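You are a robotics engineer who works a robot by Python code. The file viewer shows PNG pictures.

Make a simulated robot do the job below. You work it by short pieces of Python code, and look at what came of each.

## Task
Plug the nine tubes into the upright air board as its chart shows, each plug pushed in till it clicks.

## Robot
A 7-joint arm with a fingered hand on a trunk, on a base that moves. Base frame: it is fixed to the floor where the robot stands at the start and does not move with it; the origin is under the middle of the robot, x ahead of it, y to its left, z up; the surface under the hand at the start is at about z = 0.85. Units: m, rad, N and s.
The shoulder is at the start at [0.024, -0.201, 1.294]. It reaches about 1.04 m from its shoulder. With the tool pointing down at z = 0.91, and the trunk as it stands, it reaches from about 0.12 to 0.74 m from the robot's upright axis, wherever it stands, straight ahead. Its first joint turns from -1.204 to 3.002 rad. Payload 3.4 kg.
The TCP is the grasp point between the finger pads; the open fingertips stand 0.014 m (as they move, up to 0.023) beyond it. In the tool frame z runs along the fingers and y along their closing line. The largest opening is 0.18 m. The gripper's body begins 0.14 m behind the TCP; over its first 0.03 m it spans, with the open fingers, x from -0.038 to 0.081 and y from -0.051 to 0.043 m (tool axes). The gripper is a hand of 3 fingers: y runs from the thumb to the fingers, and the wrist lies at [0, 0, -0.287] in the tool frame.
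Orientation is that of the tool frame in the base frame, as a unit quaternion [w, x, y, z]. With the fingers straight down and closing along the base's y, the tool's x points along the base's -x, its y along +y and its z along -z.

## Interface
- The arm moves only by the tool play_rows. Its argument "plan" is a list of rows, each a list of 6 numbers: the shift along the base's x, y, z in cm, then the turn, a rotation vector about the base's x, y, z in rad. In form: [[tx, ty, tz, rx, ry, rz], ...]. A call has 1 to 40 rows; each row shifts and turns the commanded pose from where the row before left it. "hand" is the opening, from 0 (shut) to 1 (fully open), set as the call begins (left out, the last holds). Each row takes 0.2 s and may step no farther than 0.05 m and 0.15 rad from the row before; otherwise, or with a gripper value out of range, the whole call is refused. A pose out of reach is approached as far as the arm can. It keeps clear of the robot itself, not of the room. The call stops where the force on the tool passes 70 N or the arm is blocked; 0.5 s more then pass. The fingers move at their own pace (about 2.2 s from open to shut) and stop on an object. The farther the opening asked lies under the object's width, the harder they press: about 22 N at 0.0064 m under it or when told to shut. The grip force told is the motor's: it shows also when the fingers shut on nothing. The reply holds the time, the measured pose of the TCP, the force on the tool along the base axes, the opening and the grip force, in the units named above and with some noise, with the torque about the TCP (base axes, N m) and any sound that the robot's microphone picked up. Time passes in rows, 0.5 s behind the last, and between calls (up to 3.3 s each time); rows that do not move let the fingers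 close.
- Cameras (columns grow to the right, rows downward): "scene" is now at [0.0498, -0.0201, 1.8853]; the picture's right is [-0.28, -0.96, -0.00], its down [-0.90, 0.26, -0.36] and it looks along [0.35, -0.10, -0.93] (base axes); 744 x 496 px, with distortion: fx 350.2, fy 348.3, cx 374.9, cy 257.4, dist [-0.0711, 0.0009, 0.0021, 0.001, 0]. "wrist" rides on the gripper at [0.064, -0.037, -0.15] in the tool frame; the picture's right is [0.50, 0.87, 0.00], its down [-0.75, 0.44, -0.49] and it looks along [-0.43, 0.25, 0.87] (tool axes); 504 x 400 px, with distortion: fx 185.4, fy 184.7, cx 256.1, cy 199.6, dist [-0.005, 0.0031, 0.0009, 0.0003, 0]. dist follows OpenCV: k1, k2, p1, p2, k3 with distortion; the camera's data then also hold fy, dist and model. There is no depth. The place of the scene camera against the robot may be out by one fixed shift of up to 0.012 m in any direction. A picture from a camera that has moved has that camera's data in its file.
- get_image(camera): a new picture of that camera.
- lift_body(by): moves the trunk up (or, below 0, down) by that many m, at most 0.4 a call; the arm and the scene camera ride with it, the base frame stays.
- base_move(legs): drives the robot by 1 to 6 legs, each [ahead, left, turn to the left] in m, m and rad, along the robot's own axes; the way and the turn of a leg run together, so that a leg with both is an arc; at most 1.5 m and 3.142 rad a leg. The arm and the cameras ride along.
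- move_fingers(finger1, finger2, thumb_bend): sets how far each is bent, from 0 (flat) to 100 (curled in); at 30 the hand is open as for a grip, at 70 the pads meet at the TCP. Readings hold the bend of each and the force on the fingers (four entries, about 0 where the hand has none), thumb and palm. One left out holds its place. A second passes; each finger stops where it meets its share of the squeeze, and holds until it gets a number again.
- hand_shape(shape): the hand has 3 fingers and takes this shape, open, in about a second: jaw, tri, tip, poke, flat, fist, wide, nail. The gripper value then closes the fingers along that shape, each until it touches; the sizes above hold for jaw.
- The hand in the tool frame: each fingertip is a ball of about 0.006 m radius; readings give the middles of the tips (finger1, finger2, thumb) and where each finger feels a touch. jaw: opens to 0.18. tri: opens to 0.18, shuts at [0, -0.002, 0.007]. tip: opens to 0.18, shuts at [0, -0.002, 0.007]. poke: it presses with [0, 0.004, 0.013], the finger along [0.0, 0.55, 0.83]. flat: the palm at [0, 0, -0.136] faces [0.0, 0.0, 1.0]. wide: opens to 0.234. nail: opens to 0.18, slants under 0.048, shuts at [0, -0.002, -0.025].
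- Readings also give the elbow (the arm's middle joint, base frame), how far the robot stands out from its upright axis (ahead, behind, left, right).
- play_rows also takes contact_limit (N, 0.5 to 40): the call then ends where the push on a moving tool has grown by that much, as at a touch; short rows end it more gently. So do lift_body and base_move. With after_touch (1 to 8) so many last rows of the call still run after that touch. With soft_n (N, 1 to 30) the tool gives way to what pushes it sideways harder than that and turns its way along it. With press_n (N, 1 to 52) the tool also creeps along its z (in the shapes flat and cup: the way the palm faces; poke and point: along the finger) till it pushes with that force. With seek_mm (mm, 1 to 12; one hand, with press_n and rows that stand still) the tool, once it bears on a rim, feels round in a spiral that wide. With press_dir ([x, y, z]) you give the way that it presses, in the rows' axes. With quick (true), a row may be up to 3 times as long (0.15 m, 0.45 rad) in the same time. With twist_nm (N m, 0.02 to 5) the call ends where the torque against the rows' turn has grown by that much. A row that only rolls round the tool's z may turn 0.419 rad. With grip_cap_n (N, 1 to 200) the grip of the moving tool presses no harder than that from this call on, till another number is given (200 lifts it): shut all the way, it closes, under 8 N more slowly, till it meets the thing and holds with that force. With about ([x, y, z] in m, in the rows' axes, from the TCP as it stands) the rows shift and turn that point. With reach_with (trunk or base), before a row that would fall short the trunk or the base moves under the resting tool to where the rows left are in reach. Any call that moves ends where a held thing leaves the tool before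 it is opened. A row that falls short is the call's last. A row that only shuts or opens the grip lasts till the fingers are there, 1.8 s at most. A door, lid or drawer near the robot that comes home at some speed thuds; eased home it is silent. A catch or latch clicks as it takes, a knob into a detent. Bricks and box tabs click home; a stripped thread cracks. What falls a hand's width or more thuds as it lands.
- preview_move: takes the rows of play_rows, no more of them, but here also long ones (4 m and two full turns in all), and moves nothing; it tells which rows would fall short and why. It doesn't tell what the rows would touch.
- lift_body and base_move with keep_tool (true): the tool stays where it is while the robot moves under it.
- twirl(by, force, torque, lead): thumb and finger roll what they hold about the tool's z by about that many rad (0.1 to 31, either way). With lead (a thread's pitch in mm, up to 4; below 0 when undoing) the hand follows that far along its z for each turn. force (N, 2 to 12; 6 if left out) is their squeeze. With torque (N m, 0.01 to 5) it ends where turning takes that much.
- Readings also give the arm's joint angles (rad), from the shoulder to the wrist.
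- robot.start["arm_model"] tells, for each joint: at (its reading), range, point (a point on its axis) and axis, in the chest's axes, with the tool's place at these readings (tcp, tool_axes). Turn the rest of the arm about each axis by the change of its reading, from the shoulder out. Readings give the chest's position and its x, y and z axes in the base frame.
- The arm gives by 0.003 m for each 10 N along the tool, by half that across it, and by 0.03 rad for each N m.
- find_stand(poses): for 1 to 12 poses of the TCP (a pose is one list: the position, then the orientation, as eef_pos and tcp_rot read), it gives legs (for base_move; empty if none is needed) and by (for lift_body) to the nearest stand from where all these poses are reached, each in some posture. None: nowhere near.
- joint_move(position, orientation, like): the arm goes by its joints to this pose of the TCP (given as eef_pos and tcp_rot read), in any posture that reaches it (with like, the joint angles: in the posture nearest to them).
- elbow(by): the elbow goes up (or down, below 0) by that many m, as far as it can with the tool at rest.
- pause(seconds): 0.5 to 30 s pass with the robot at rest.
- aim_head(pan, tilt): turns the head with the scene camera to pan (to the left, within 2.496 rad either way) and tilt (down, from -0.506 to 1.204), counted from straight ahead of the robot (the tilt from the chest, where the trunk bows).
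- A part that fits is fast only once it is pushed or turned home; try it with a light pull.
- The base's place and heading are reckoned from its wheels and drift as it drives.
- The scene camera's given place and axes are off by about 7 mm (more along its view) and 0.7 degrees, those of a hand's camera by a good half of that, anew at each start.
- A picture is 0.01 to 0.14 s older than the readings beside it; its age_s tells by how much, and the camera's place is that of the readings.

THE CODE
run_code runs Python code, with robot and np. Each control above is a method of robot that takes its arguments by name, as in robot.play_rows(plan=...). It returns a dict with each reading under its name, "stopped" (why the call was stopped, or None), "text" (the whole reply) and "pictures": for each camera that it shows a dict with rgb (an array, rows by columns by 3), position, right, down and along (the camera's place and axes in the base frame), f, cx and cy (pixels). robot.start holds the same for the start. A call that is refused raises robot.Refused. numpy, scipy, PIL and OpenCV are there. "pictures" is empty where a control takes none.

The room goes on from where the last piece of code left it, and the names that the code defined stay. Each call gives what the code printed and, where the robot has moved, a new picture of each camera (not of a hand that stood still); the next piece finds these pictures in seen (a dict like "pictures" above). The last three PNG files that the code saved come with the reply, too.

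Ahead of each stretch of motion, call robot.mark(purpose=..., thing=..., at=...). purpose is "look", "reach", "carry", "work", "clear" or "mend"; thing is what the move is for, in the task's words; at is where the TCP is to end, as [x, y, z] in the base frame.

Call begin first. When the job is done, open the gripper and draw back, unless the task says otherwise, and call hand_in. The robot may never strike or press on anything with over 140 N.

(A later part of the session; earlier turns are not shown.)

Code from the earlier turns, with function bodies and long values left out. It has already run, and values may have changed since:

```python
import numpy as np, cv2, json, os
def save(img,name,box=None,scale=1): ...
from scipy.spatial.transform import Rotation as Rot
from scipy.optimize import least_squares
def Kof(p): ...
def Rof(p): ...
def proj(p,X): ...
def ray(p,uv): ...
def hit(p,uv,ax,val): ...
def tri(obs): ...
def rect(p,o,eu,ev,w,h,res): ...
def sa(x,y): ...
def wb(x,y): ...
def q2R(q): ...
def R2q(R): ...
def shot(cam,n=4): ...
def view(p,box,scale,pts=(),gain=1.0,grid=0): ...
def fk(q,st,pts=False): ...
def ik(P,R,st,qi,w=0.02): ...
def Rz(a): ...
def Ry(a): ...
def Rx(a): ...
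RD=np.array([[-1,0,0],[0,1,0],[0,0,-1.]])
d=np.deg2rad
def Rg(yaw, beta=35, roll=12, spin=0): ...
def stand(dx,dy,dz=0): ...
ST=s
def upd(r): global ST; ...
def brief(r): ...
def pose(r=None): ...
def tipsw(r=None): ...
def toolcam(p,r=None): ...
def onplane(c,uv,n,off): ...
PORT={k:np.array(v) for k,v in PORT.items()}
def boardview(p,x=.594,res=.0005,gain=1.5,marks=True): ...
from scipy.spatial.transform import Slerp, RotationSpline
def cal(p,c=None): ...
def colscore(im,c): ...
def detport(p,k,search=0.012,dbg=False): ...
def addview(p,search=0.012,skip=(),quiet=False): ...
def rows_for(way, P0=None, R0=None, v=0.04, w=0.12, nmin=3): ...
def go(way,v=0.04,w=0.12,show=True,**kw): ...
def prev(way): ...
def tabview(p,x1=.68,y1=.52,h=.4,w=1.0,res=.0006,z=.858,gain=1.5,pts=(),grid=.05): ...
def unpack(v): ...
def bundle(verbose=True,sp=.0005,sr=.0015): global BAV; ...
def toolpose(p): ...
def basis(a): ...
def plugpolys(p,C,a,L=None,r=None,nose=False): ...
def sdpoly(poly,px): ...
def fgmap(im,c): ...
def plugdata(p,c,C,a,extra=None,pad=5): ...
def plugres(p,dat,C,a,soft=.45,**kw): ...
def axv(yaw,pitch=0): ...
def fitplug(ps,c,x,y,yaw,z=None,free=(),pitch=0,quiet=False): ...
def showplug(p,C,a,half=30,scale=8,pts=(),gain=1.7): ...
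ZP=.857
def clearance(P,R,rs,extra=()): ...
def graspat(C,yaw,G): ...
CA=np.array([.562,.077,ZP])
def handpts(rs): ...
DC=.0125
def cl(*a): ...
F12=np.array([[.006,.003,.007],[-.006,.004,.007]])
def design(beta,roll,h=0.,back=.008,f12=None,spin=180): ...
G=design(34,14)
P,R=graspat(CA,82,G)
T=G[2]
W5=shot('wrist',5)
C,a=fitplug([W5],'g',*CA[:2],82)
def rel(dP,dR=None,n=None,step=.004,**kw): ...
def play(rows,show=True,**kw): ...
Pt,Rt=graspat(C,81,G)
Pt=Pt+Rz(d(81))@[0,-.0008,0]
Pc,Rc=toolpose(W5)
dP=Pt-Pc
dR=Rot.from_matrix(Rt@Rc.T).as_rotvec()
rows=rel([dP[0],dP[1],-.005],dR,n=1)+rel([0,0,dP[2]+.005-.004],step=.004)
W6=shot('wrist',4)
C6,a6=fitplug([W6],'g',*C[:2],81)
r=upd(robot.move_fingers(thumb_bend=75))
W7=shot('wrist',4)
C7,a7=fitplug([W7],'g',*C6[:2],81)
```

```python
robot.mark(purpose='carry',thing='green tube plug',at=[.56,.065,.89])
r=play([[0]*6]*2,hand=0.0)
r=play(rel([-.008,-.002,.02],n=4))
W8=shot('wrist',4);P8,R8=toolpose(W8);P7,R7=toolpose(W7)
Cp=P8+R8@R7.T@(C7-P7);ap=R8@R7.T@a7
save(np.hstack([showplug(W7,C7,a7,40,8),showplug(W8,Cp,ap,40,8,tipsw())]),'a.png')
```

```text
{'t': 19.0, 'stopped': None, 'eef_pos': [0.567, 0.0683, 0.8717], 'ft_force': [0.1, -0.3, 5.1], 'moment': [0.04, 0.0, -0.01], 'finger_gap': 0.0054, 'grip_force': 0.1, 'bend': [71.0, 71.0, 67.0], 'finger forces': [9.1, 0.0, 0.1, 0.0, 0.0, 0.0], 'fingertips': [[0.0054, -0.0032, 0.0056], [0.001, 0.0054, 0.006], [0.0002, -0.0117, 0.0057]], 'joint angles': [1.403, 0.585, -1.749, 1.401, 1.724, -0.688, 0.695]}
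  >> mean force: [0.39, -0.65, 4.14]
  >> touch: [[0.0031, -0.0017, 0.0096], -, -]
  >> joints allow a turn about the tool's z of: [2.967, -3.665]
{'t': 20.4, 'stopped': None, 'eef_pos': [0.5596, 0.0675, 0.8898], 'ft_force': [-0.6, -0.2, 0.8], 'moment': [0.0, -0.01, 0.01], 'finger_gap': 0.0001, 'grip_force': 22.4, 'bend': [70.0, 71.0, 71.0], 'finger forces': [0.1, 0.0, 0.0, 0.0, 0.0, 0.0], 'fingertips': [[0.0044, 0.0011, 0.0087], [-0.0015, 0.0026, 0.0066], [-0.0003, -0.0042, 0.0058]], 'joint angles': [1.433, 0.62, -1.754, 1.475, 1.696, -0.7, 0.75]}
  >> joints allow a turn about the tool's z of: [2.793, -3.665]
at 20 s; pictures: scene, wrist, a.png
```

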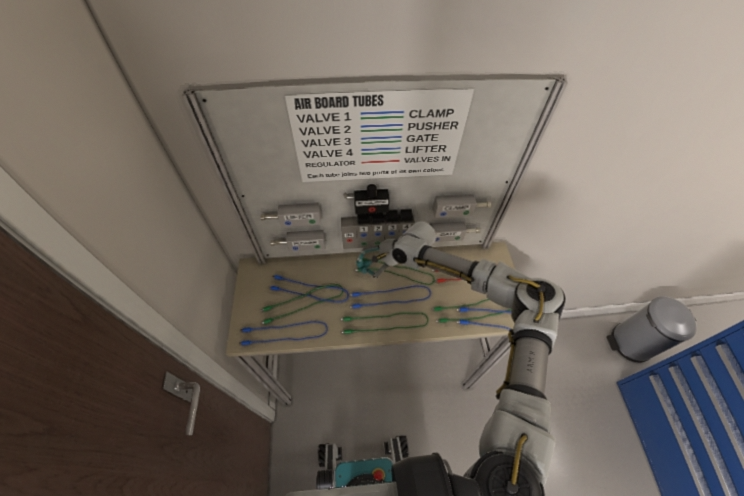

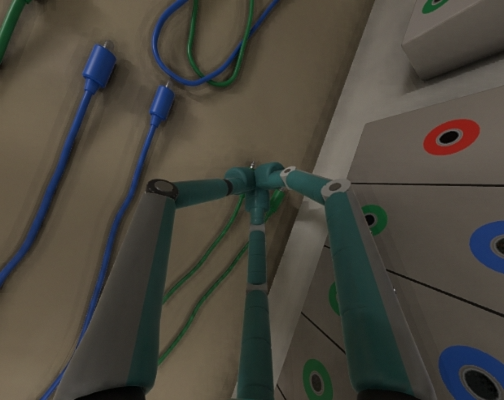

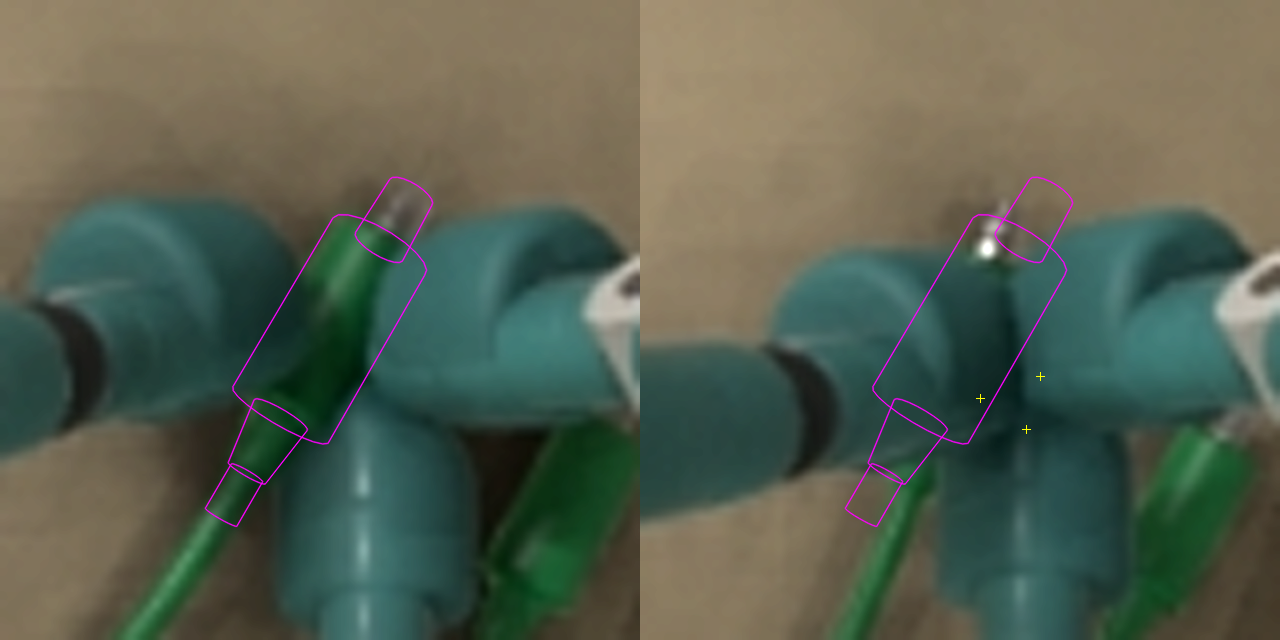

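```python
robot.mark(purpose='mend',thing='green tube plug',at=[.565,.068,.87])
r=upd(robot.move_fingers(finger1=70,finger2=70,thumb_bend=61));brief(r)
W9=shot('wrist',4);addview(W9,.008);C9,a9=fitplug([W9],'g',.566,.078,85)
save(showplug(W9,C9,a9,50,8,tipsw()),'a.png')
print(toolpose(W9)[0])
```

```text
{'t': 21.6, 'stopped': None, 'eef_pos': [0.5596, 0.0676, 0.89], 'ft_force': [0.5, -0.2, 0.7], 'moment': [-0.02, 0.0, -0.01], 'finger_gap': 0.0157, 'grip_force': 0.0, 'bend': [70.0, 70.0, 61.0], 'finger forces': [0.0, 0.1, 0.0, 0.1, 0.0, 0.0], 'fingertips': [[0.0055, 0.0034, 0.0087], [-0.005, 0.0037, 0.0069], [-0.0004, -0.0274, 0.0076]], 'joint angles': [1.433, 0.62, -1.754, 1.473, 1.696, -0.7, 0.75]}
  >> mean force: [-0.33, 0.25, 0.01]
  Ir [0.1 0.3] 9.3 0.03;  3g [ 0.7 -0.1] 8.9 0.86;
plug {'x': 563.8, 'y': 80.0, 'yaw': 92.7} rms 0.099 458
[0.5599 0.0688 0.8898]
at 22 s; pictures: scene, wrist, a.png
```

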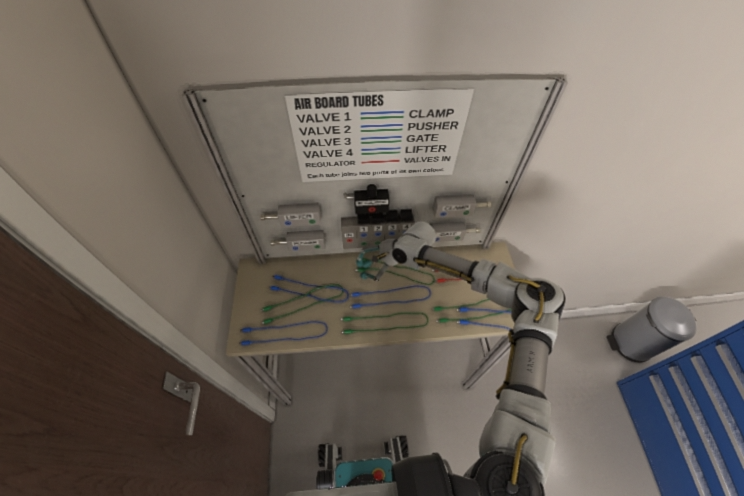

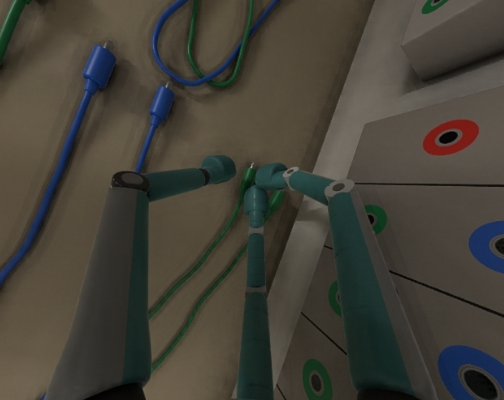

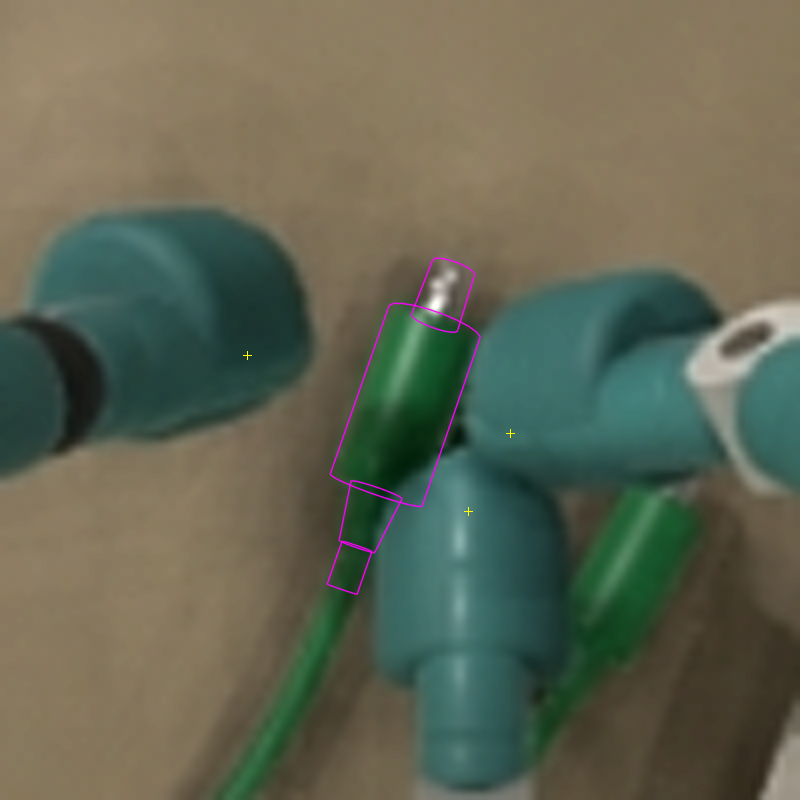

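```python
for yaw in (86,89,92.7):
  for roll in (14,16,18):
    G=design(34,roll,h=-.001);P,R=graspat(C9,yaw,G);T=G[2]
    print(yaw,roll,np.rad2deg(np.arcsin(T[:,2]/DC)).round(0),(T[:,0]*1e3).round(1),cl(P,R,[.007,.007,.025]),P)
G=design(34,16,h=-.001);Pt,Rt=graspat(C9,89,G);Pt=Pt+[.0005,0,0]
Pc,Rc=toolpose(W9);dP=Pt-Pc;dR=Rot.from_matrix(Rt@Rc.T).as_rotvec();print(dP,dR,Pt)
rows=rel([dP[0],dP[1],-.007],dR,n=3)+rel([0,0,dP[2]+.007-.004],step=.004)
r=play(rows,contact_limit=6)
print(tipsw())
W6=shot('wrist',3);C6,a6=fitplug([W6],'g',*C9[:2],92);print(toolpose(W6)[0])
save(showplug(W6,C6,a6,50,8),'a.png')
```

```text
86 14 [40.  8. -5.] [ 1.9 -8.  -3.7] valves 0.6 #13 [0.5695 0.0725 0.8668]
86 16 [44. 12. -5.] [ 1.9 -8.  -4.4] valves 4.2 #13 [0.5691 0.0724 0.8674]
86 18 [49. 16. -5.] [ 1.8 -8.  -5. ] valves 7.9 #13 [0.5686 0.0724 0.868 ]
89 14 [40.  8. -5.] [ 1.9 -8.  -3.7] valves 0.3 #13 [0.5699 0.0728 0.8668]
89 16 [44. 12. -5.] [ 1.9 -8.  -4.4] valves 4.0 #13 [0.5695 0.0727 0.8674]
89 18 [49. 16. -5.] [ 1.8 -8.  -5. ] valves 5.3 #39 [0.569  0.0726 0.868 ]
92.7 14 [40.  8. -5.] [ 1.9 -8.  -3.7] valves -1.0 #40 [0.5704 0.0732 0.8668]
92.7 16 [44. 12. -5.] [ 1.9 -8.  -4.4] valves -0.3 #39 [0.5699 0.0731 0.8674]
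92.7 18 [49. 16. -5.] [ 1.8 -8.  -5. ] valves -0.5 #39 [0.5694 0.073  0.868 ]
[ 0.0101  0.0039 -0.0224] [ 0.0025 -0.0348  0.1067] [0.57   0.0727 0.8674]
{'t': 23.8, 'stopped': "stopped in row 8: the force on the tool changed by as much as was asked; the commanded pose now lies on the row's line, as far along as the tool got", 'eef_pos': [0.5703, 0.0707, 0.8729], 'ft_force': [-0.8, -1.3, 4.5], 'moment': [-0.02, 0.11, 0.03], 'finger_gap': 0.0156, 'grip_force': 2.5, 'bend': [70.0, 70.0, 62.0], 'finger forces': [0.1, 0.0, 0.1, 0.0, 4.5, 0.1], 'fingertips': [[0.0055, 0.0034, 0.0087], [-0.005, 0.0037, 0.0069], [0.0, -0.0266, 0.0097]], 'joint angles': [1.37, 0.564, -1.674, 1.332, 1.789, -0.759, 0.496]}
  >> touch: [-, -, [-0.0048, -0.0292, 0.0156]]
  >> joints allow a turn about the tool's z of: [2.967, -3.491]
  >> stopped in row 8: the force on the tool changed by as much as was asked; the commanded pose now lies on the row's line, as far along as the tool got
[[0.5744 0.0802 0.8697]
 [0.5762 0.0705 0.8657]
 [0.5467 0.0752 0.8579]]
plug {'x': 564.4, 'y': 79.6, 'yaw': 93.1} rms 0.189 634
[0.5713 0.0716 0.8728]
at 24 s; pictures: scene, wrist, a.png
```

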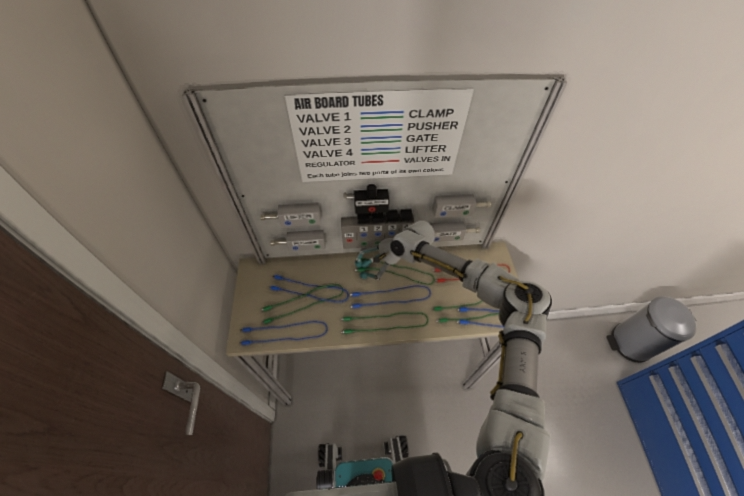

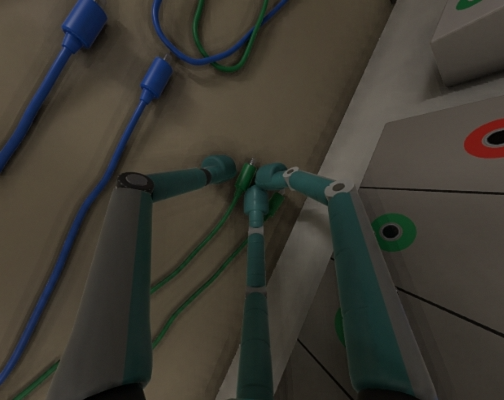

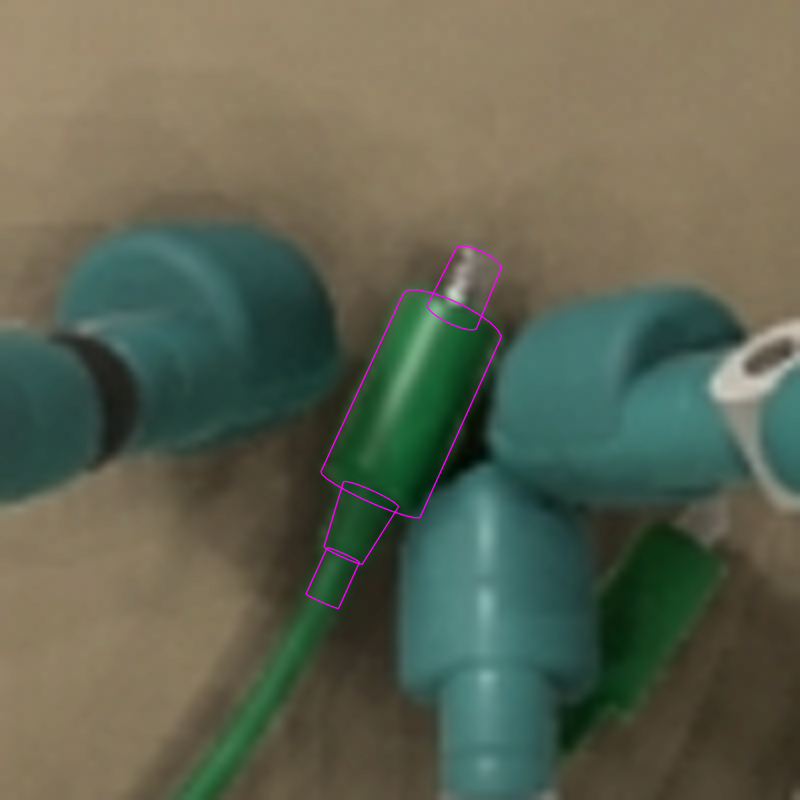

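```python
r=upd(robot.move_fingers(thumb_bend=63.5));brief(r)
r=play(rel([0,0,-.009],n=4),contact_limit=4)
print(tipsw())
W6=shot('wrist',3);C6,a6=fitplug([W6],'g',*C9[:2],92);print(toolpose(W6)[0])
save(showplug(W6,C6,a6,50,8),'a.png')
```

```text
{'t': 25.2, 'stopped': None, 'eef_pos': [0.5705, 0.0717, 0.8705], 'ft_force': [-0.5, -0.2, 0.0], 'moment': [-0.01, -0.01, 0.03], 'finger_gap': 0.0092, 'grip_force': 0.0, 'bend': [70.0, 70.0, 63.0], 'finger forces': [0.0, 0.1, 0.0, 0.0, 0.1, 0.0], 'fingertips': [[0.0056, 0.0042, 0.008], [-0.0059, 0.0044, 0.007], [-0.0002, -0.0201, 0.0071]], 'joint angles': [1.368, 0.565, -1.679, 1.337, 1.784, -0.752, 0.501]}
  >> mean force: [0.22, -0.21, 1.21]
{'t': 26.6, 'stopped': "stopped in row 4: the force on the tool changed by as much as was asked; the commanded pose now lies on the row's line, as far along as the tool got", 'eef_pos': [0.5718, 0.0707, 0.8715], 'ft_force': [0.5, 0.4, 2.9], 'moment': [0.01, 0.02, 0.01], 'finger_gap': 0.0124, 'grip_force': 0.6, 'bend': [70.0, 70.0, 63.0], 'finger forces': [0.0, 0.0, 0.0, 0.1, 2.8, 0.1], 'fingertips': [[0.0056, 0.0042, 0.008], [-0.0059, 0.0044, 0.007], [0.0, -0.0226, 0.0074]], 'joint angles': [1.365, 0.562, -1.67, 1.328, 1.785, -0.759, 0.494]}
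  >> touch: [-, -, [-0.0035, -0.025, 0.0155]]
  >> joints allow a turn about the tool's z of: [2.967, -3.491]
  >> stopped in row 4: the force on the tool changed by as much as was asked; the commanded pose now lies on the row's line, as far along as the tool got
[[0.5766 0.0799 0.8691]
 [0.5785 0.0698 0.864 ]
 [0.5516 0.0741 0.8594]]
plug {'x': 564.3, 'y': 79.3, 'yaw': 88.5} rms 0.186 596
[0.5715 0.0716 0.8711]
at 27 s; pictures: scene, wrist, a.png
```

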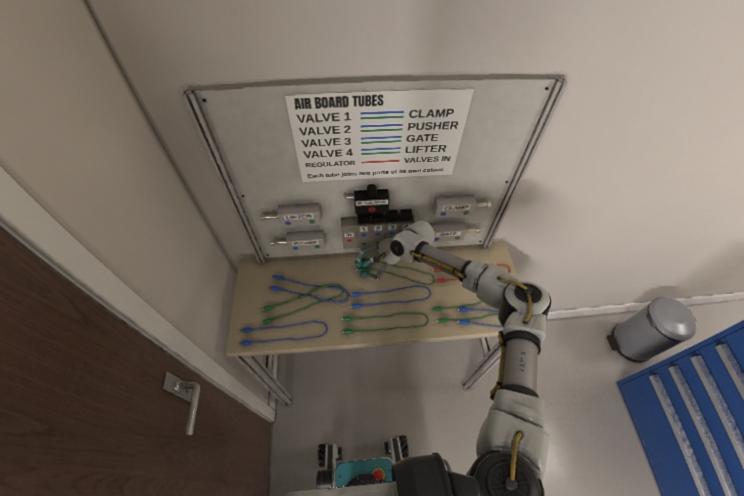

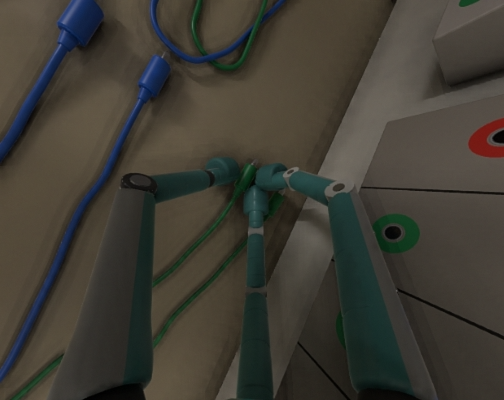

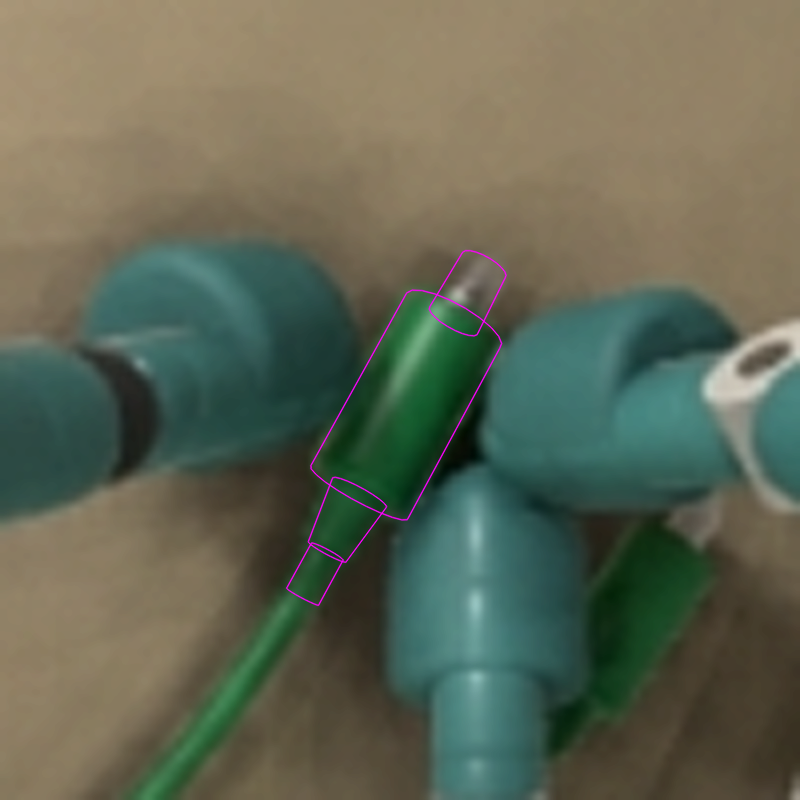

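```python
r=upd(robot.move_fingers(thumb_bend=67));brief(r)
P,R=pose()
robot.mark(purpose='mend',thing='green tube plug',at=(P+[-.045,0,0]).tolist())
r=go([(P+[-.044,0,.002],R)],v=.012)
W7=shot('wrist',3);C7,a7=fitplug([W7],'g',.521,.079,90,free=('z',));print(toolpose(W7)[0],tipsw())
save(showplug(W7,C7,a7,50,8,tipsw()),'a.png')
```

```text
{'t': 27.7, 'stopped': None, 'eef_pos': [0.5702, 0.0719, 0.8701], 'ft_force': [-0.9, -0.6, 2.4], 'moment': [0.0, 0.01, 0.0], 'finger_gap': 0.0058, 'grip_force': 4.1, 'bend': [70.0, 70.0, 67.0], 'finger forces': [0.0, 3.7, 0.0, 0.0, 4.1, 0.1], 'fingertips': [[0.0056, 0.0042, 0.008], [-0.005, 0.0034, 0.008], [-0.0001, -0.0153, 0.0085]], 'joint angles': [1.365, 0.564, -1.672, 1.332, 1.782, -0.756, 0.497]}
  >> mean force: [-0.27, -0.25, 1.96]
  >> touch: [-, [-0.0055, -0.0002, 0.0084], [-0.0019, -0.0126, 0.0109]]
{'t': 29.7, 'stopped': None, 'eef_pos': [0.5256, 0.0711, 0.8704], 'ft_force': [0.4, -0.5, 0.4], 'moment': [-0.01, -0.01, 0.02], 'finger_gap': 0.0065, 'grip_force': 1.9, 'bend': [70.0, 68.0, 68.0], 'finger forces': [0.0, 2.1, 0.0, 0.0, 1.4, 0.0], 'fingertips': [[0.0039, 0.0066, 0.0079], [-0.007, 0.007, 0.0087], [-0.0002, -0.014, 0.0093]], 'joint angles': [1.374, 0.67, -1.724, 1.56, 1.655, -0.691, 0.668]}
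  >> touch: [-, [-0.0062, 0.0018, 0.0097], [-0.0023, -0.0103, 0.0108]]
  >> joints allow a turn about the tool's z of: [2.967, -3.665]
  err mm [-0.6 -0.8 -1.7] deg [0. 0. 0.]
plug {'x': 519.0, 'y': 75.0, 'yaw': 79.3, 'z': 869.5} rms 0.076 467
[0.5258 0.0718 0.8701] [[0.5329 0.0789 0.8679]
 [0.5354 0.0703 0.8616]
 [0.5141 0.0757 0.859 ]]
at 30 s; pictures: scene, wrist, a.png
```

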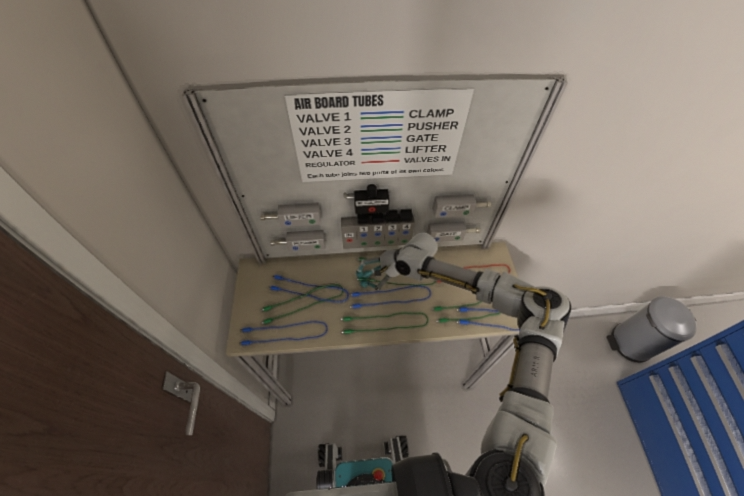

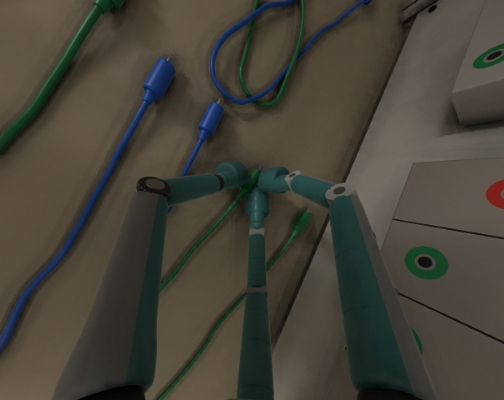

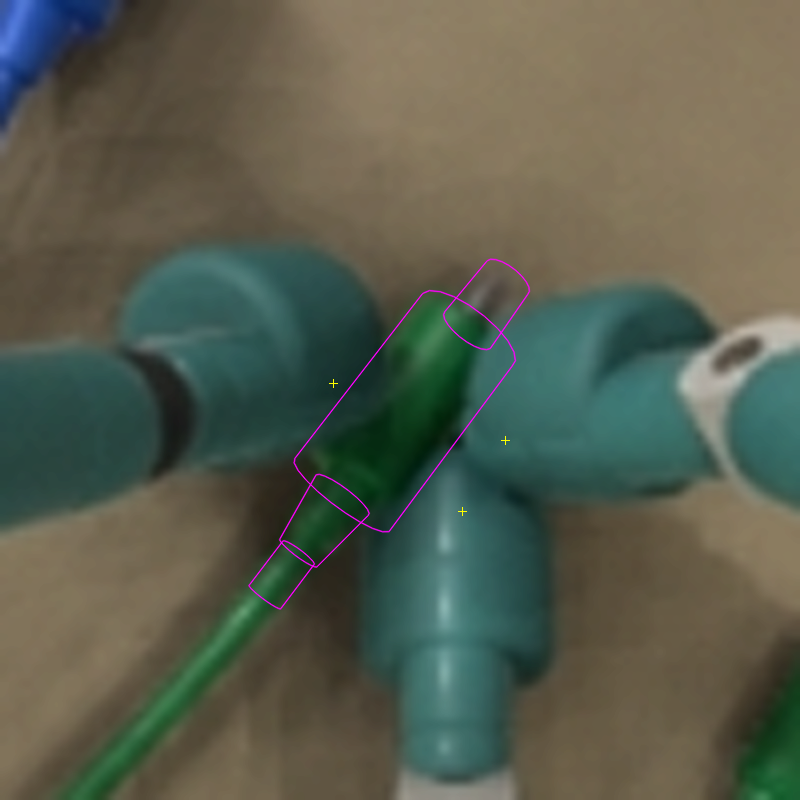

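```python
r=upd(robot.move_fingers(finger1=70,finger2=70,thumb_bend=60));brief(r)
W8=shot('wrist',3);C8,a8=fitplug([W8],'g',.522,.077,80)
yaw=np.rad2deg(np.arctan2(a8[1],a8[0]))
DC=.0118
G=design(30,1,h=.0005,back=.0065);T=G[2];Pt,Rt=graspat(C8,yaw,G)
print(np.rad2deg(np.arcsin(T[:,2]/DC)).round(0),(T[:,0]*1e3).round(1),cl(Pt,Rt,[.007,.007,.03]),Pt,np.rad2deg(G[3][0]))
robot.mark(purpose='reach',thing='green tube plug',at=Pt.tolist())
P,R=pose()
r=go([(Pt+[0.001,0,.004],Rt)],v=.006,w=.07)
W9=shot('wrist',3);C9,a9=fitplug([W9],'g',*C8[:2],yaw);print(toolpose(W9)[0]);addview(W9,.008)
save(np.hstack([showplug(W8,C8,a8,40,8),showplug(W9,C9,a9,40,8,tipsw())]),'a.png')
```

```text
{'t': 31.1, 'stopped': None, 'eef_pos': [0.5261, 0.071, 0.873], 'ft_force': [-1.0, 1.0, 2.1], 'moment': [0.02, 0.09, -0.01], 'finger_gap': 0.0161, 'grip_force': 1.1, 'bend': [70.0, 70.0, 63.0], 'finger forces': [0.0, 0.0, 0.1, 0.0, 2.6, 0.0], 'fingertips': [[0.006, 0.0042, 0.0077], [-0.006, 0.0029, 0.0072], [0.0009, -0.0271, 0.0095]], 'joint angles': [1.375, 0.668, -1.721, 1.557, 1.663, -0.698, 0.663]}
  >> mean force: [-0.36, -0.29, 2.46]
  >> touch: [-, -, [-0.0036, -0.0289, 0.016]]
plug {'x': 515.2, 'y': 79.7, 'yaw': 91.6} rms 0.137 695
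[33.  2. 15.] [ 3.8 -6.5 -3.3] sol -8.1 #75 [0.5229 0.0747 0.8665] 4.516112196314593
{'t': 33.7, 'stopped': None, 'eef_pos': [0.5241, 0.0732, 0.8678], 'ft_force': [-0.3, -0.3, 0.5], 'moment': [0.0, -0.02, 0.02], 'finger_gap': 0.0188, 'grip_force': 0.0, 'bend': [70.0, 70.0, 60.0], 'finger forces': [0.0, 0.0, 0.0, 0.0, 0.1, 0.0], 'fingertips': [[0.006, 0.0042, 0.0077], [-0.006, 0.0029, 0.0072], [-0.0005, -0.028, 0.0071]], 'joint angles': [1.395, 0.489, -1.656, 1.222, 1.932, -1.045, 0.463]}
  >> joints allow a turn about the tool's z of: [2.967, -3.491]
  err mm [ 0.2 -1.5 -2.7] deg [ 0.27 -0.53  0.23]
plug {'x': 514.2, 'y': 80.3, 'yaw': 91.7} rms 0.15 608
[0.5238 0.0755 0.8694]
  1g [0.3 0.6] 9.3 0.03;
at 34 s; pictures: scene, wrist, a.png
```

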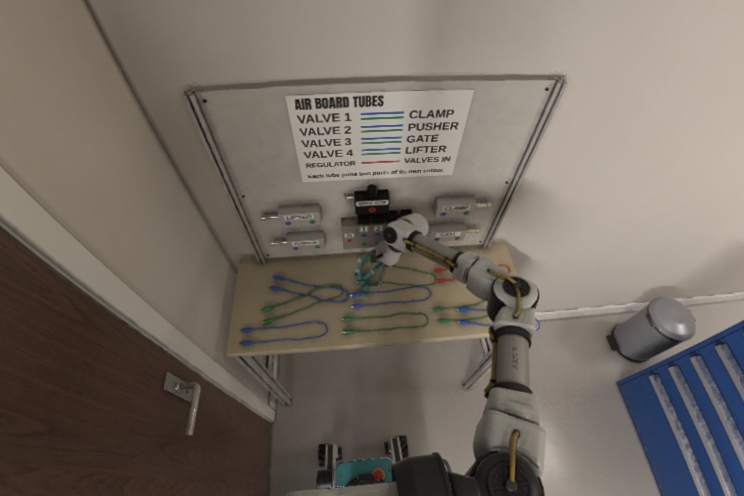

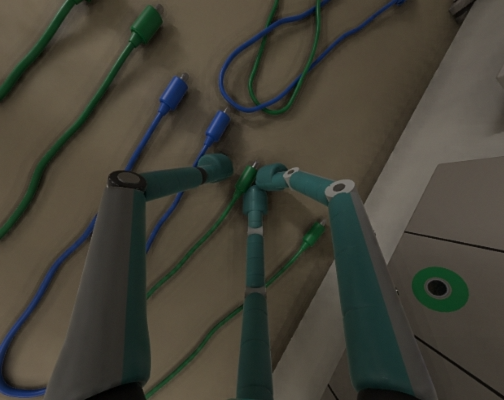

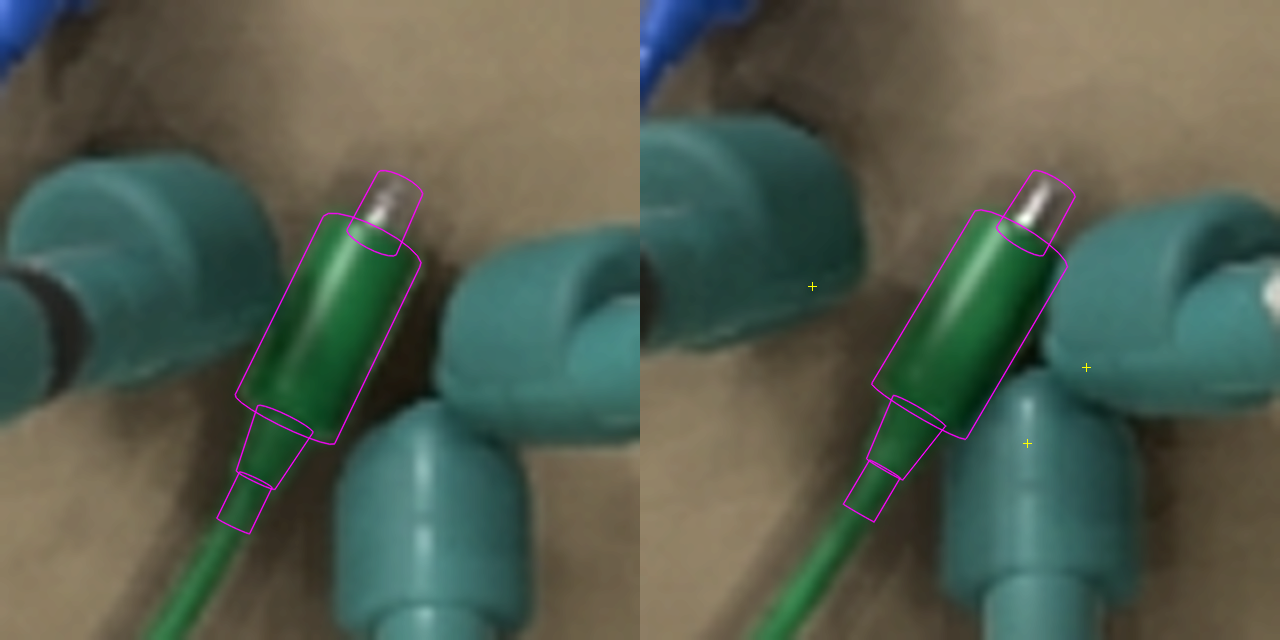

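```python
print(W9['sd'],ST['stands out'][0]+ST['robot x, y, heading'][0])
Pt,Rt=graspat(C9,91.7,G);Pt=Pt+[.0005,0,0];Pc,Rc=toolpose(W9);dP=Pt-Pc;print(dP)
r=play(rel([dP[0],dP[1],dP[2]-.004],n=4),contact_limit=3.5);print(tipsw())
r=upd(robot.move_fingers(thumb_bend=75));brief(r)
W10=shot('wrist',3);C10,a10=fitplug([W10],'g',*C9[:2],91.7);print(toolpose(W10)[0])
robot.mark(purpose='carry',thing='green tube plug',at=(pose()[0]+[0,0,.008]).tolist())
r=play(rel([-.002,0,.008],n=3))
W11=shot('wrist',3)
def carried(C,a,pa,pb):
    Pa,Ra=toolpose(pa);Pb,Rb=toolpose(pb);return Pb+Rb@Ra.T@(C-Pa),Rb@Ra.T@a
save(np.hstack([showplug(W10,C10,a10,40,8),showplug(W11,*carried(C10,a10,W10,W11),40,8,tipsw())]),'a.png')
```

```text
[0. 0. 0.] 0.5837
[-0.0014 -0.0001 -0.0029]
{'t': 35.2, 'stopped': "stopped in row 4: the force on the tool changed by as much as was asked; the commanded pose now lies on the row's line, as far along as the tool got", 'eef_pos': [0.5232, 0.0723, 0.866], 'ft_force': [-0.4, -0.5, 3.0], 'moment': [0.02, 0.04, 0.01], 'finger_gap': 0.0178, 'grip_force': 1.9, 'bend': [69.0, 70.0, 60.0], 'finger forces': [0.0, 3.7, 0.0, 0.0, 0.0, 0.1], 'fingertips': [[0.007, 0.0037, 0.0079], [-0.0052, 0.0025, 0.0081], [-0.0007, -0.0272, 0.0079]], 'joint angles': [1.388, 0.487, -1.653, 1.213, 1.93, -1.045, 0.456]}
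  >> touch: [-, [-0.0053, -0.0006, 0.0145], -]
  >> joints allow a turn about the tool's z of: [2.967, -3.491]
  >> stopped in row 4: the force on the tool changed by as much as was asked; the commanded pose now lies on the row's line, as far along as the tool got
[[0.5259 0.0827 0.8628]
 [0.526  0.0722 0.8565]
 [0.496  0.0728 0.8581]]
{'t': 36.4, 'stopped': None, 'eef_pos': [0.5245, 0.072, 0.8672], 'ft_force': [1.0, -1.5, 6.0], 'moment': [0.03, -0.01, 0.0], 'finger_gap': 0.0021, 'grip_force': 17.4, 'bend': [69.0, 69.0, 66.0], 'finger forces': [6.5, 14.0, 0.1, 0.1, 13.9, 0.0], 'fingertips': [[0.008, 0.0028, 0.0066], [-0.0047, 0.0066, 0.0098], [-0.001, -0.0121, 0.0061]], 'joint angles': [1.389, 0.487, -1.651, 1.215, 1.929, -1.045, 0.456]}
  >> mean force: [-0.7, -0.71, 4.33]
  >> touch: [[0.0086, -0.0013, 0.0127], [-0.0059, 0.0039, 0.0112], [0.0005, -0.0095, 0.0076]]
plug {'x': 518.5, 'y': 80.0, 'yaw': 108.4} rms 0.122 346
[0.5238 0.0734 0.8678]
{'t': 37.5, 'stopped': None, 'eef_pos': [0.5223, 0.0739, 0.8737], 'ft_force': [0.5, 0.5, 2.5], 'moment': [0.1, -0.01, 0.01], 'finger_gap': 0.0003, 'grip_force': 12.6, 'bend': [71.0, 66.0, 67.0], 'finger forces': [6.2, 7.6, 0.0, 0.0, 11.3, 0.0], 'fingertips': [[0.0022, 0.0021, 0.0064], [-0.0149, 0.0019, 0.008], [-0.0004, -0.0084, 0.0059]], 'joint angles': [1.4, 0.497, -1.655, 1.243, 1.922, -1.047, 0.48]}
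  >> touch: [[0.0007, -0.0003, 0.0111], [-0.0137, 0.0004, 0.0077], [-0.0029, -0.0076, 0.0101]]
  >> joints allow a turn about the tool's z of: [2.967, -3.491]
at 38 s; pictures: scene, wrist, a.png
```

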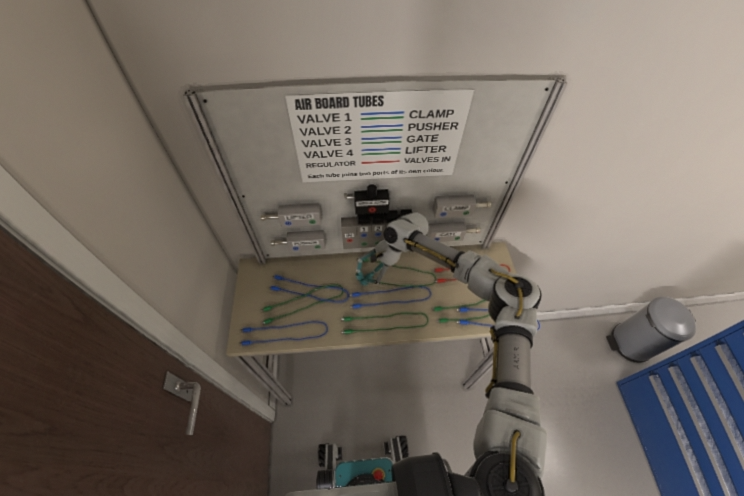

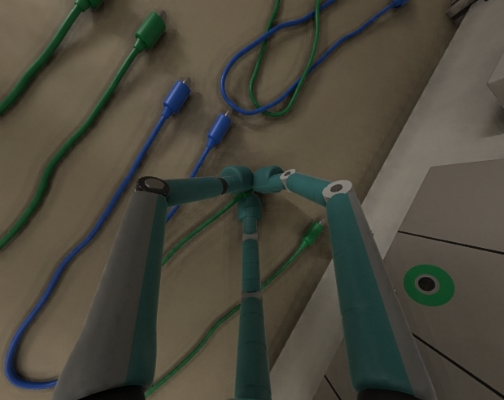

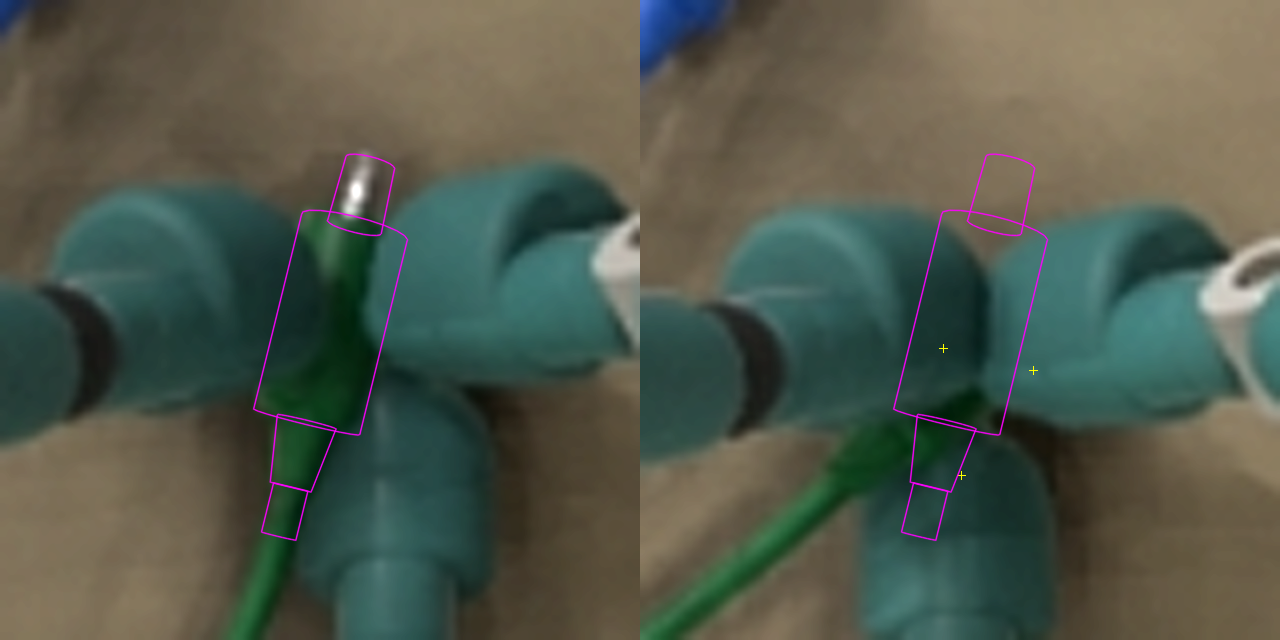

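```python
robot.mark(purpose='mend',thing='green tube plug',at=pose()[0].tolist())
r=upd(robot.move_fingers(finger1=65,finger2=63,thumb_bend=63));brief(r)
W12=shot('wrist',3)
save(tabview(cal(W12),.60,.16,.16,.2,.00025,z=ZP,grid=.02,pts=tipsw()),'a.png')
print(toolpose(W12)[0],tipsw())
```

```text
{'t': 39.0, 'stopped': None, 'eef_pos': [0.5217, 0.0739, 0.8723], 'ft_force': [0.2, -0.2, 2.5], 'moment': [0.0, -0.01, 0.0], 'finger_gap': 0.0154, 'grip_force': 0.6, 'bend': [65.0, 66.0, 63.0], 'finger forces': [0.0, 1.5, 0.1, 0.1, 0.0, 0.0], 'fingertips': [[0.015, 0.0088, 0.0077], [-0.0161, -0.0009, 0.0099], [-0.0001, -0.0168, 0.0055]], 'joint angles': [1.4, 0.497, -1.656, 1.241, 1.922, -1.047, 0.482]}
  >> mean force: [-0.02, 0.31, 2.58]
  >> touch: [-, [-0.0172, -0.0043, 0.0164], -]
[0.5216 0.0745 0.873 ] [[0.5286 0.0916 0.8733]
 [0.5222 0.0649 0.8557]
 [0.5049 0.0748 0.867 ]]
at 39 s; pictures: scene, wrist, a.png
```

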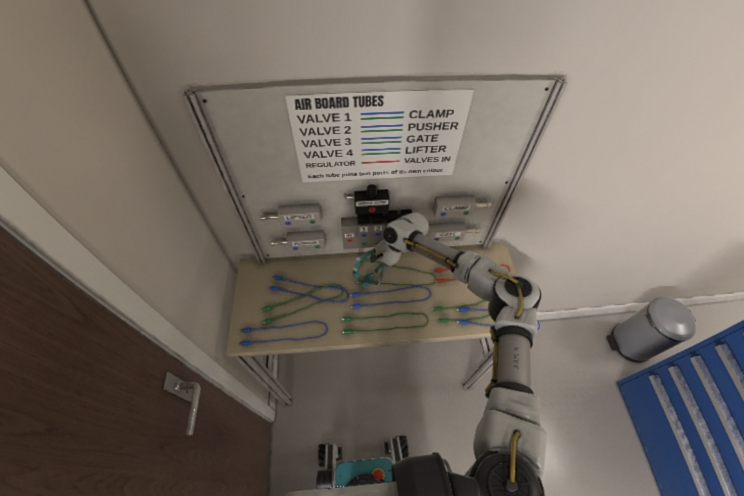

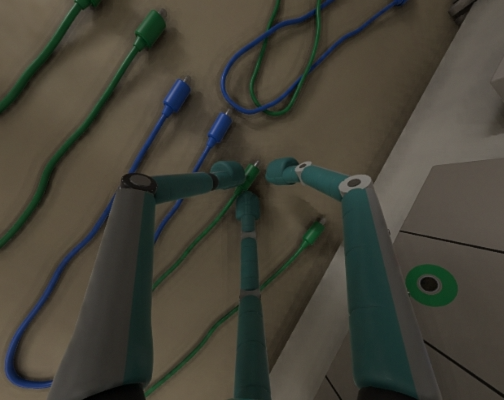

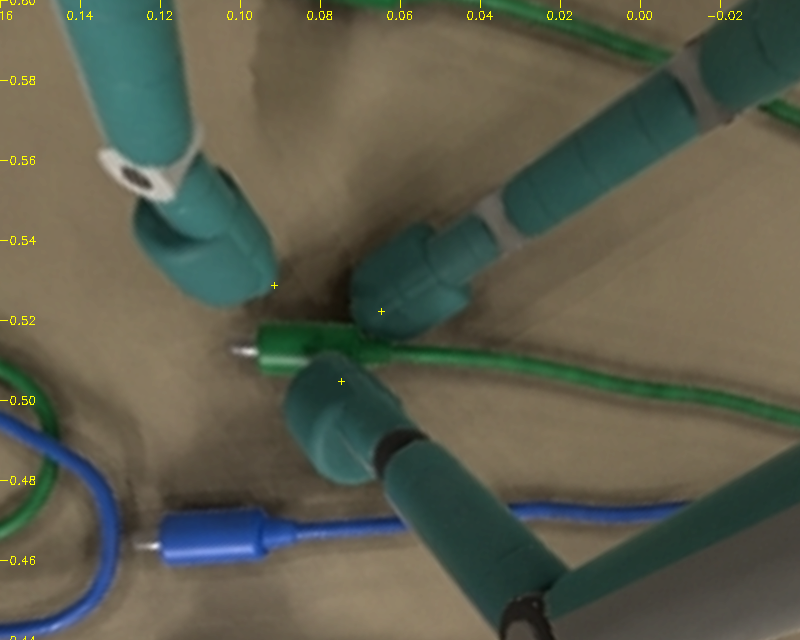

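```python
C12,a12=fitplug([W12],'g',.513,.083,91)
def Rlow(yaw,al=28,roll=0): return Rz(d(yaw))@Rx(d(roll))@Ry(-d(90-al))@Rz(d(210))@RD
EDIR=np.array([.866,.5,0])
def lowgrasp(C,yaw,al=28,back=.007,h=.0012,rp=.0133):
    R=Rlow(yaw,al);mid=-.5*rp*EDIR+[0,0,.007]
    return C-back*axv(yaw)+[0,0,h]-R@mid,R
for yaw in (91,85,80):
    P,R=lowgrasp(C12,yaw);H=handpts([.019]*3);X=P+H[:,:3]@R.T
    print(yaw,P,cl(P,R,[.019]*3),'table',((X[:,2]-H[:,3]-.8505)*1e3)[[21,24,27,30,34,38,41,42,55,64,72,73,75]].round(0))
    q,e=ik(P,R,ST,np.array(ST['joint angles']));print(q.round(2),e,fk(q,ST,True)[2][3])
P,R=lowgrasp(C12,85);prev([(pose()[0]+[-.005,0,.02],pose()[1]),(P+[0,-.008,.022],R)])
for k in ('Gg','3g','Lb','Cg','Rr'):
  for al in (0,28):
    q,e=ik(PORT[k]-[.025,0,0],Rlow(0,al),ST,np.array([.8,.6,-.9,1.6,.6,-1.5,1.5]));print(k,al,q.round(2),round(e,3),fk(q,ST,True)[2][3])
```

```text
plug {'x': 512.9, 'y': 82.3, 'yaw': 88.6} rms 0.139 518
91 [0.5131 0.0723 0.8674] G 1.5 #75 table [ -1.   1.   2.   5.  10.  31.  52.  -1.  10.  50. 106.  75.  82.]
[ 1.06  0.51 -1.17  0.92  2.25 -1.19 -0.52] 0.00048739799061227855 [ 0.1811 -0.2442  1.1356]
85 [0.512  0.0723 0.8674] G 29.1 #75 table [ -1.   1.   2.   5.  10.  31.  52.  -1.  10.  50. 106.  75.  82.]
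[ 1.02  0.61 -1.19  1.11  2.24 -1.01 -0.41] 0.0003406723377615361 [ 0.1598 -0.2763  1.1316]
80 [0.5112 0.0724 0.8674] G 51.8 #75 table [ -1.   1.   2.   5.  10.  31.  52.  -1.  10.  50. 106.  75.  82.]
[ 1.    0.67 -1.21  1.25  2.22 -0.87 -0.32] 0.0003033140710971232 [ 0.1443 -0.2968  1.1307]
9 every row is in reach
fingertips at the last pose, as now bent (base frame): [[0.513, 0.08, 0.902], [0.519, 0.065, 0.874], [0.497, 0.066, 0.881]]
Gg 0 [ 0.07  0.26  0.02  1.72  0.18 -0.21  1.13] 0.0 [-0.0768 -0.1797  0.9292]
Gg 28 [ 0.24  0.72 -0.32  1.88  0.23 -0.85  1.65] 0.0 [-0.0317 -0.327   1.0169]
3g 0 [ 0.57  0.66 -1.19  1.6  -1.   -0.93  2.96] 0.001 [ 0.0505 -0.2946  1.0312]
3g 28 [ 0.47  0.49 -0.79  1.89 -0.16 -1.14  2.  ] 0.0 [ 0.0467 -0.2409  0.9942]
Lb 0 [ 0.9  -0.   -1.42  1.39 -0.7  -1.34  2.61] 0.0 [ 0.1714 -0.0483  1.0588]
Lb 28 [ 0.96 -0.1  -1.18  1.51 -0.16 -1.55  2.22] 0.0 [ 0.1872 -0.0127  1.0886]
Cg 0 [ 0.15  0.38 -0.01  1.95  0.08 -0.5   1.35] 0.0 [-0.0497 -0.2253  0.9495]
Cg 28 [ 0.44  0.83 -0.32  2.03  0.42 -1.11  1.66] 0.0 [ 0.0093 -0.3581  1.0671]
Rr 0 [ 0.56  0.44 -0.91  1.9  -0.67 -1.04  2.28] 0.001 [ 0.0764 -0.2208  1.003 ]
Rr 28 [ 0.82  0.38 -0.86  2.01  0.02 -1.55  1.96] 0.0 [ 0.1505 -0.1996  1.0599]
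at 39 s; pictures: scene, wrist
```

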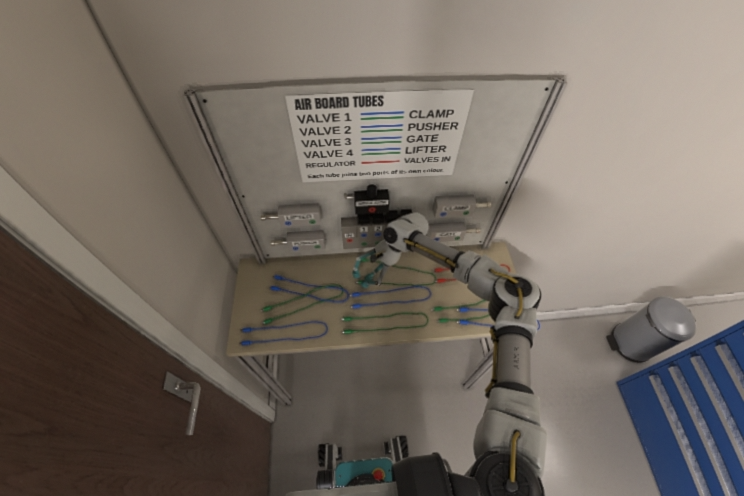

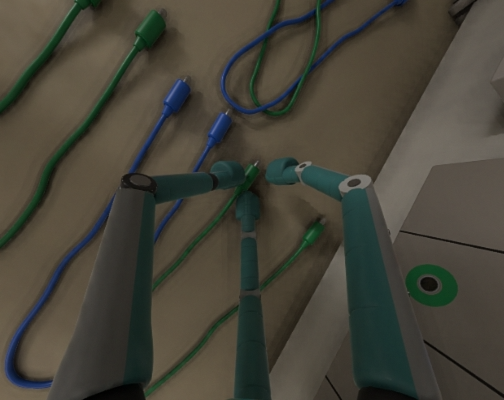

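```python
P,R=lowgrasp(C12,86,30)
robot.mark(purpose='reach',thing='green tube plug',at=P.tolist())
P0,R0=pose();Rm=Slerp([0,1],Rot.from_matrix([R0,R]))(.15).as_matrix()
r=go([(P0+[-.004,0,.016],Rm),(P+[0,-.003,.017],R)],hand=0.15,w=.1)
W13=shot('wrist',3);addview(W13,.008);C13,a13=fitplug([W13],'g',*C12[:2],89);print(toolpose(W13)[0])
save(showplug(W13,C13,a13,50,8,tipsw()),'a.png')
```

```text
{'t': 41.4, 'stopped': None, 'eef_pos': [0.5121, 0.0701, 0.8844], 'ft_force': [-0.1, 0.0, 0.7], 'moment': [0.0, 0.01, -0.01], 'finger_gap': 0.0256, 'grip_force': 0.0, 'bend': [64.0, 64.0, 64.0], 'finger forces': [0.0, 0.1, 0.0, 0.0, 0.0, 0.0], 'fingertips': [[0.0168, 0.0094, 0.0083], [-0.0181, 0.0095, 0.0073], [0.0001, -0.0205, 0.0082]], 'joint angles': [1.094, 0.635, -1.267, 1.171, 2.253, -1.005, -0.36]}
  >> joints allow a turn about the tool's z of: [3.665, -2.793]
  err mm [-0.1  0.5 -0.1] deg [0.12 0.32 0.45]
  Pb [-0.1 -0.3] 10.0 0.78;  Pg [ 0.1 -0.5] 9.8 0.53;  Ir [-0.5 -0.5] 9.4 0.08;
plug {'x': 512.6, 'y': 81.5, 'yaw': 88.8} rms 0.095 547
[0.5119 0.0709 0.8844]
at 41 s; pictures: scene, wrist, a.png
```

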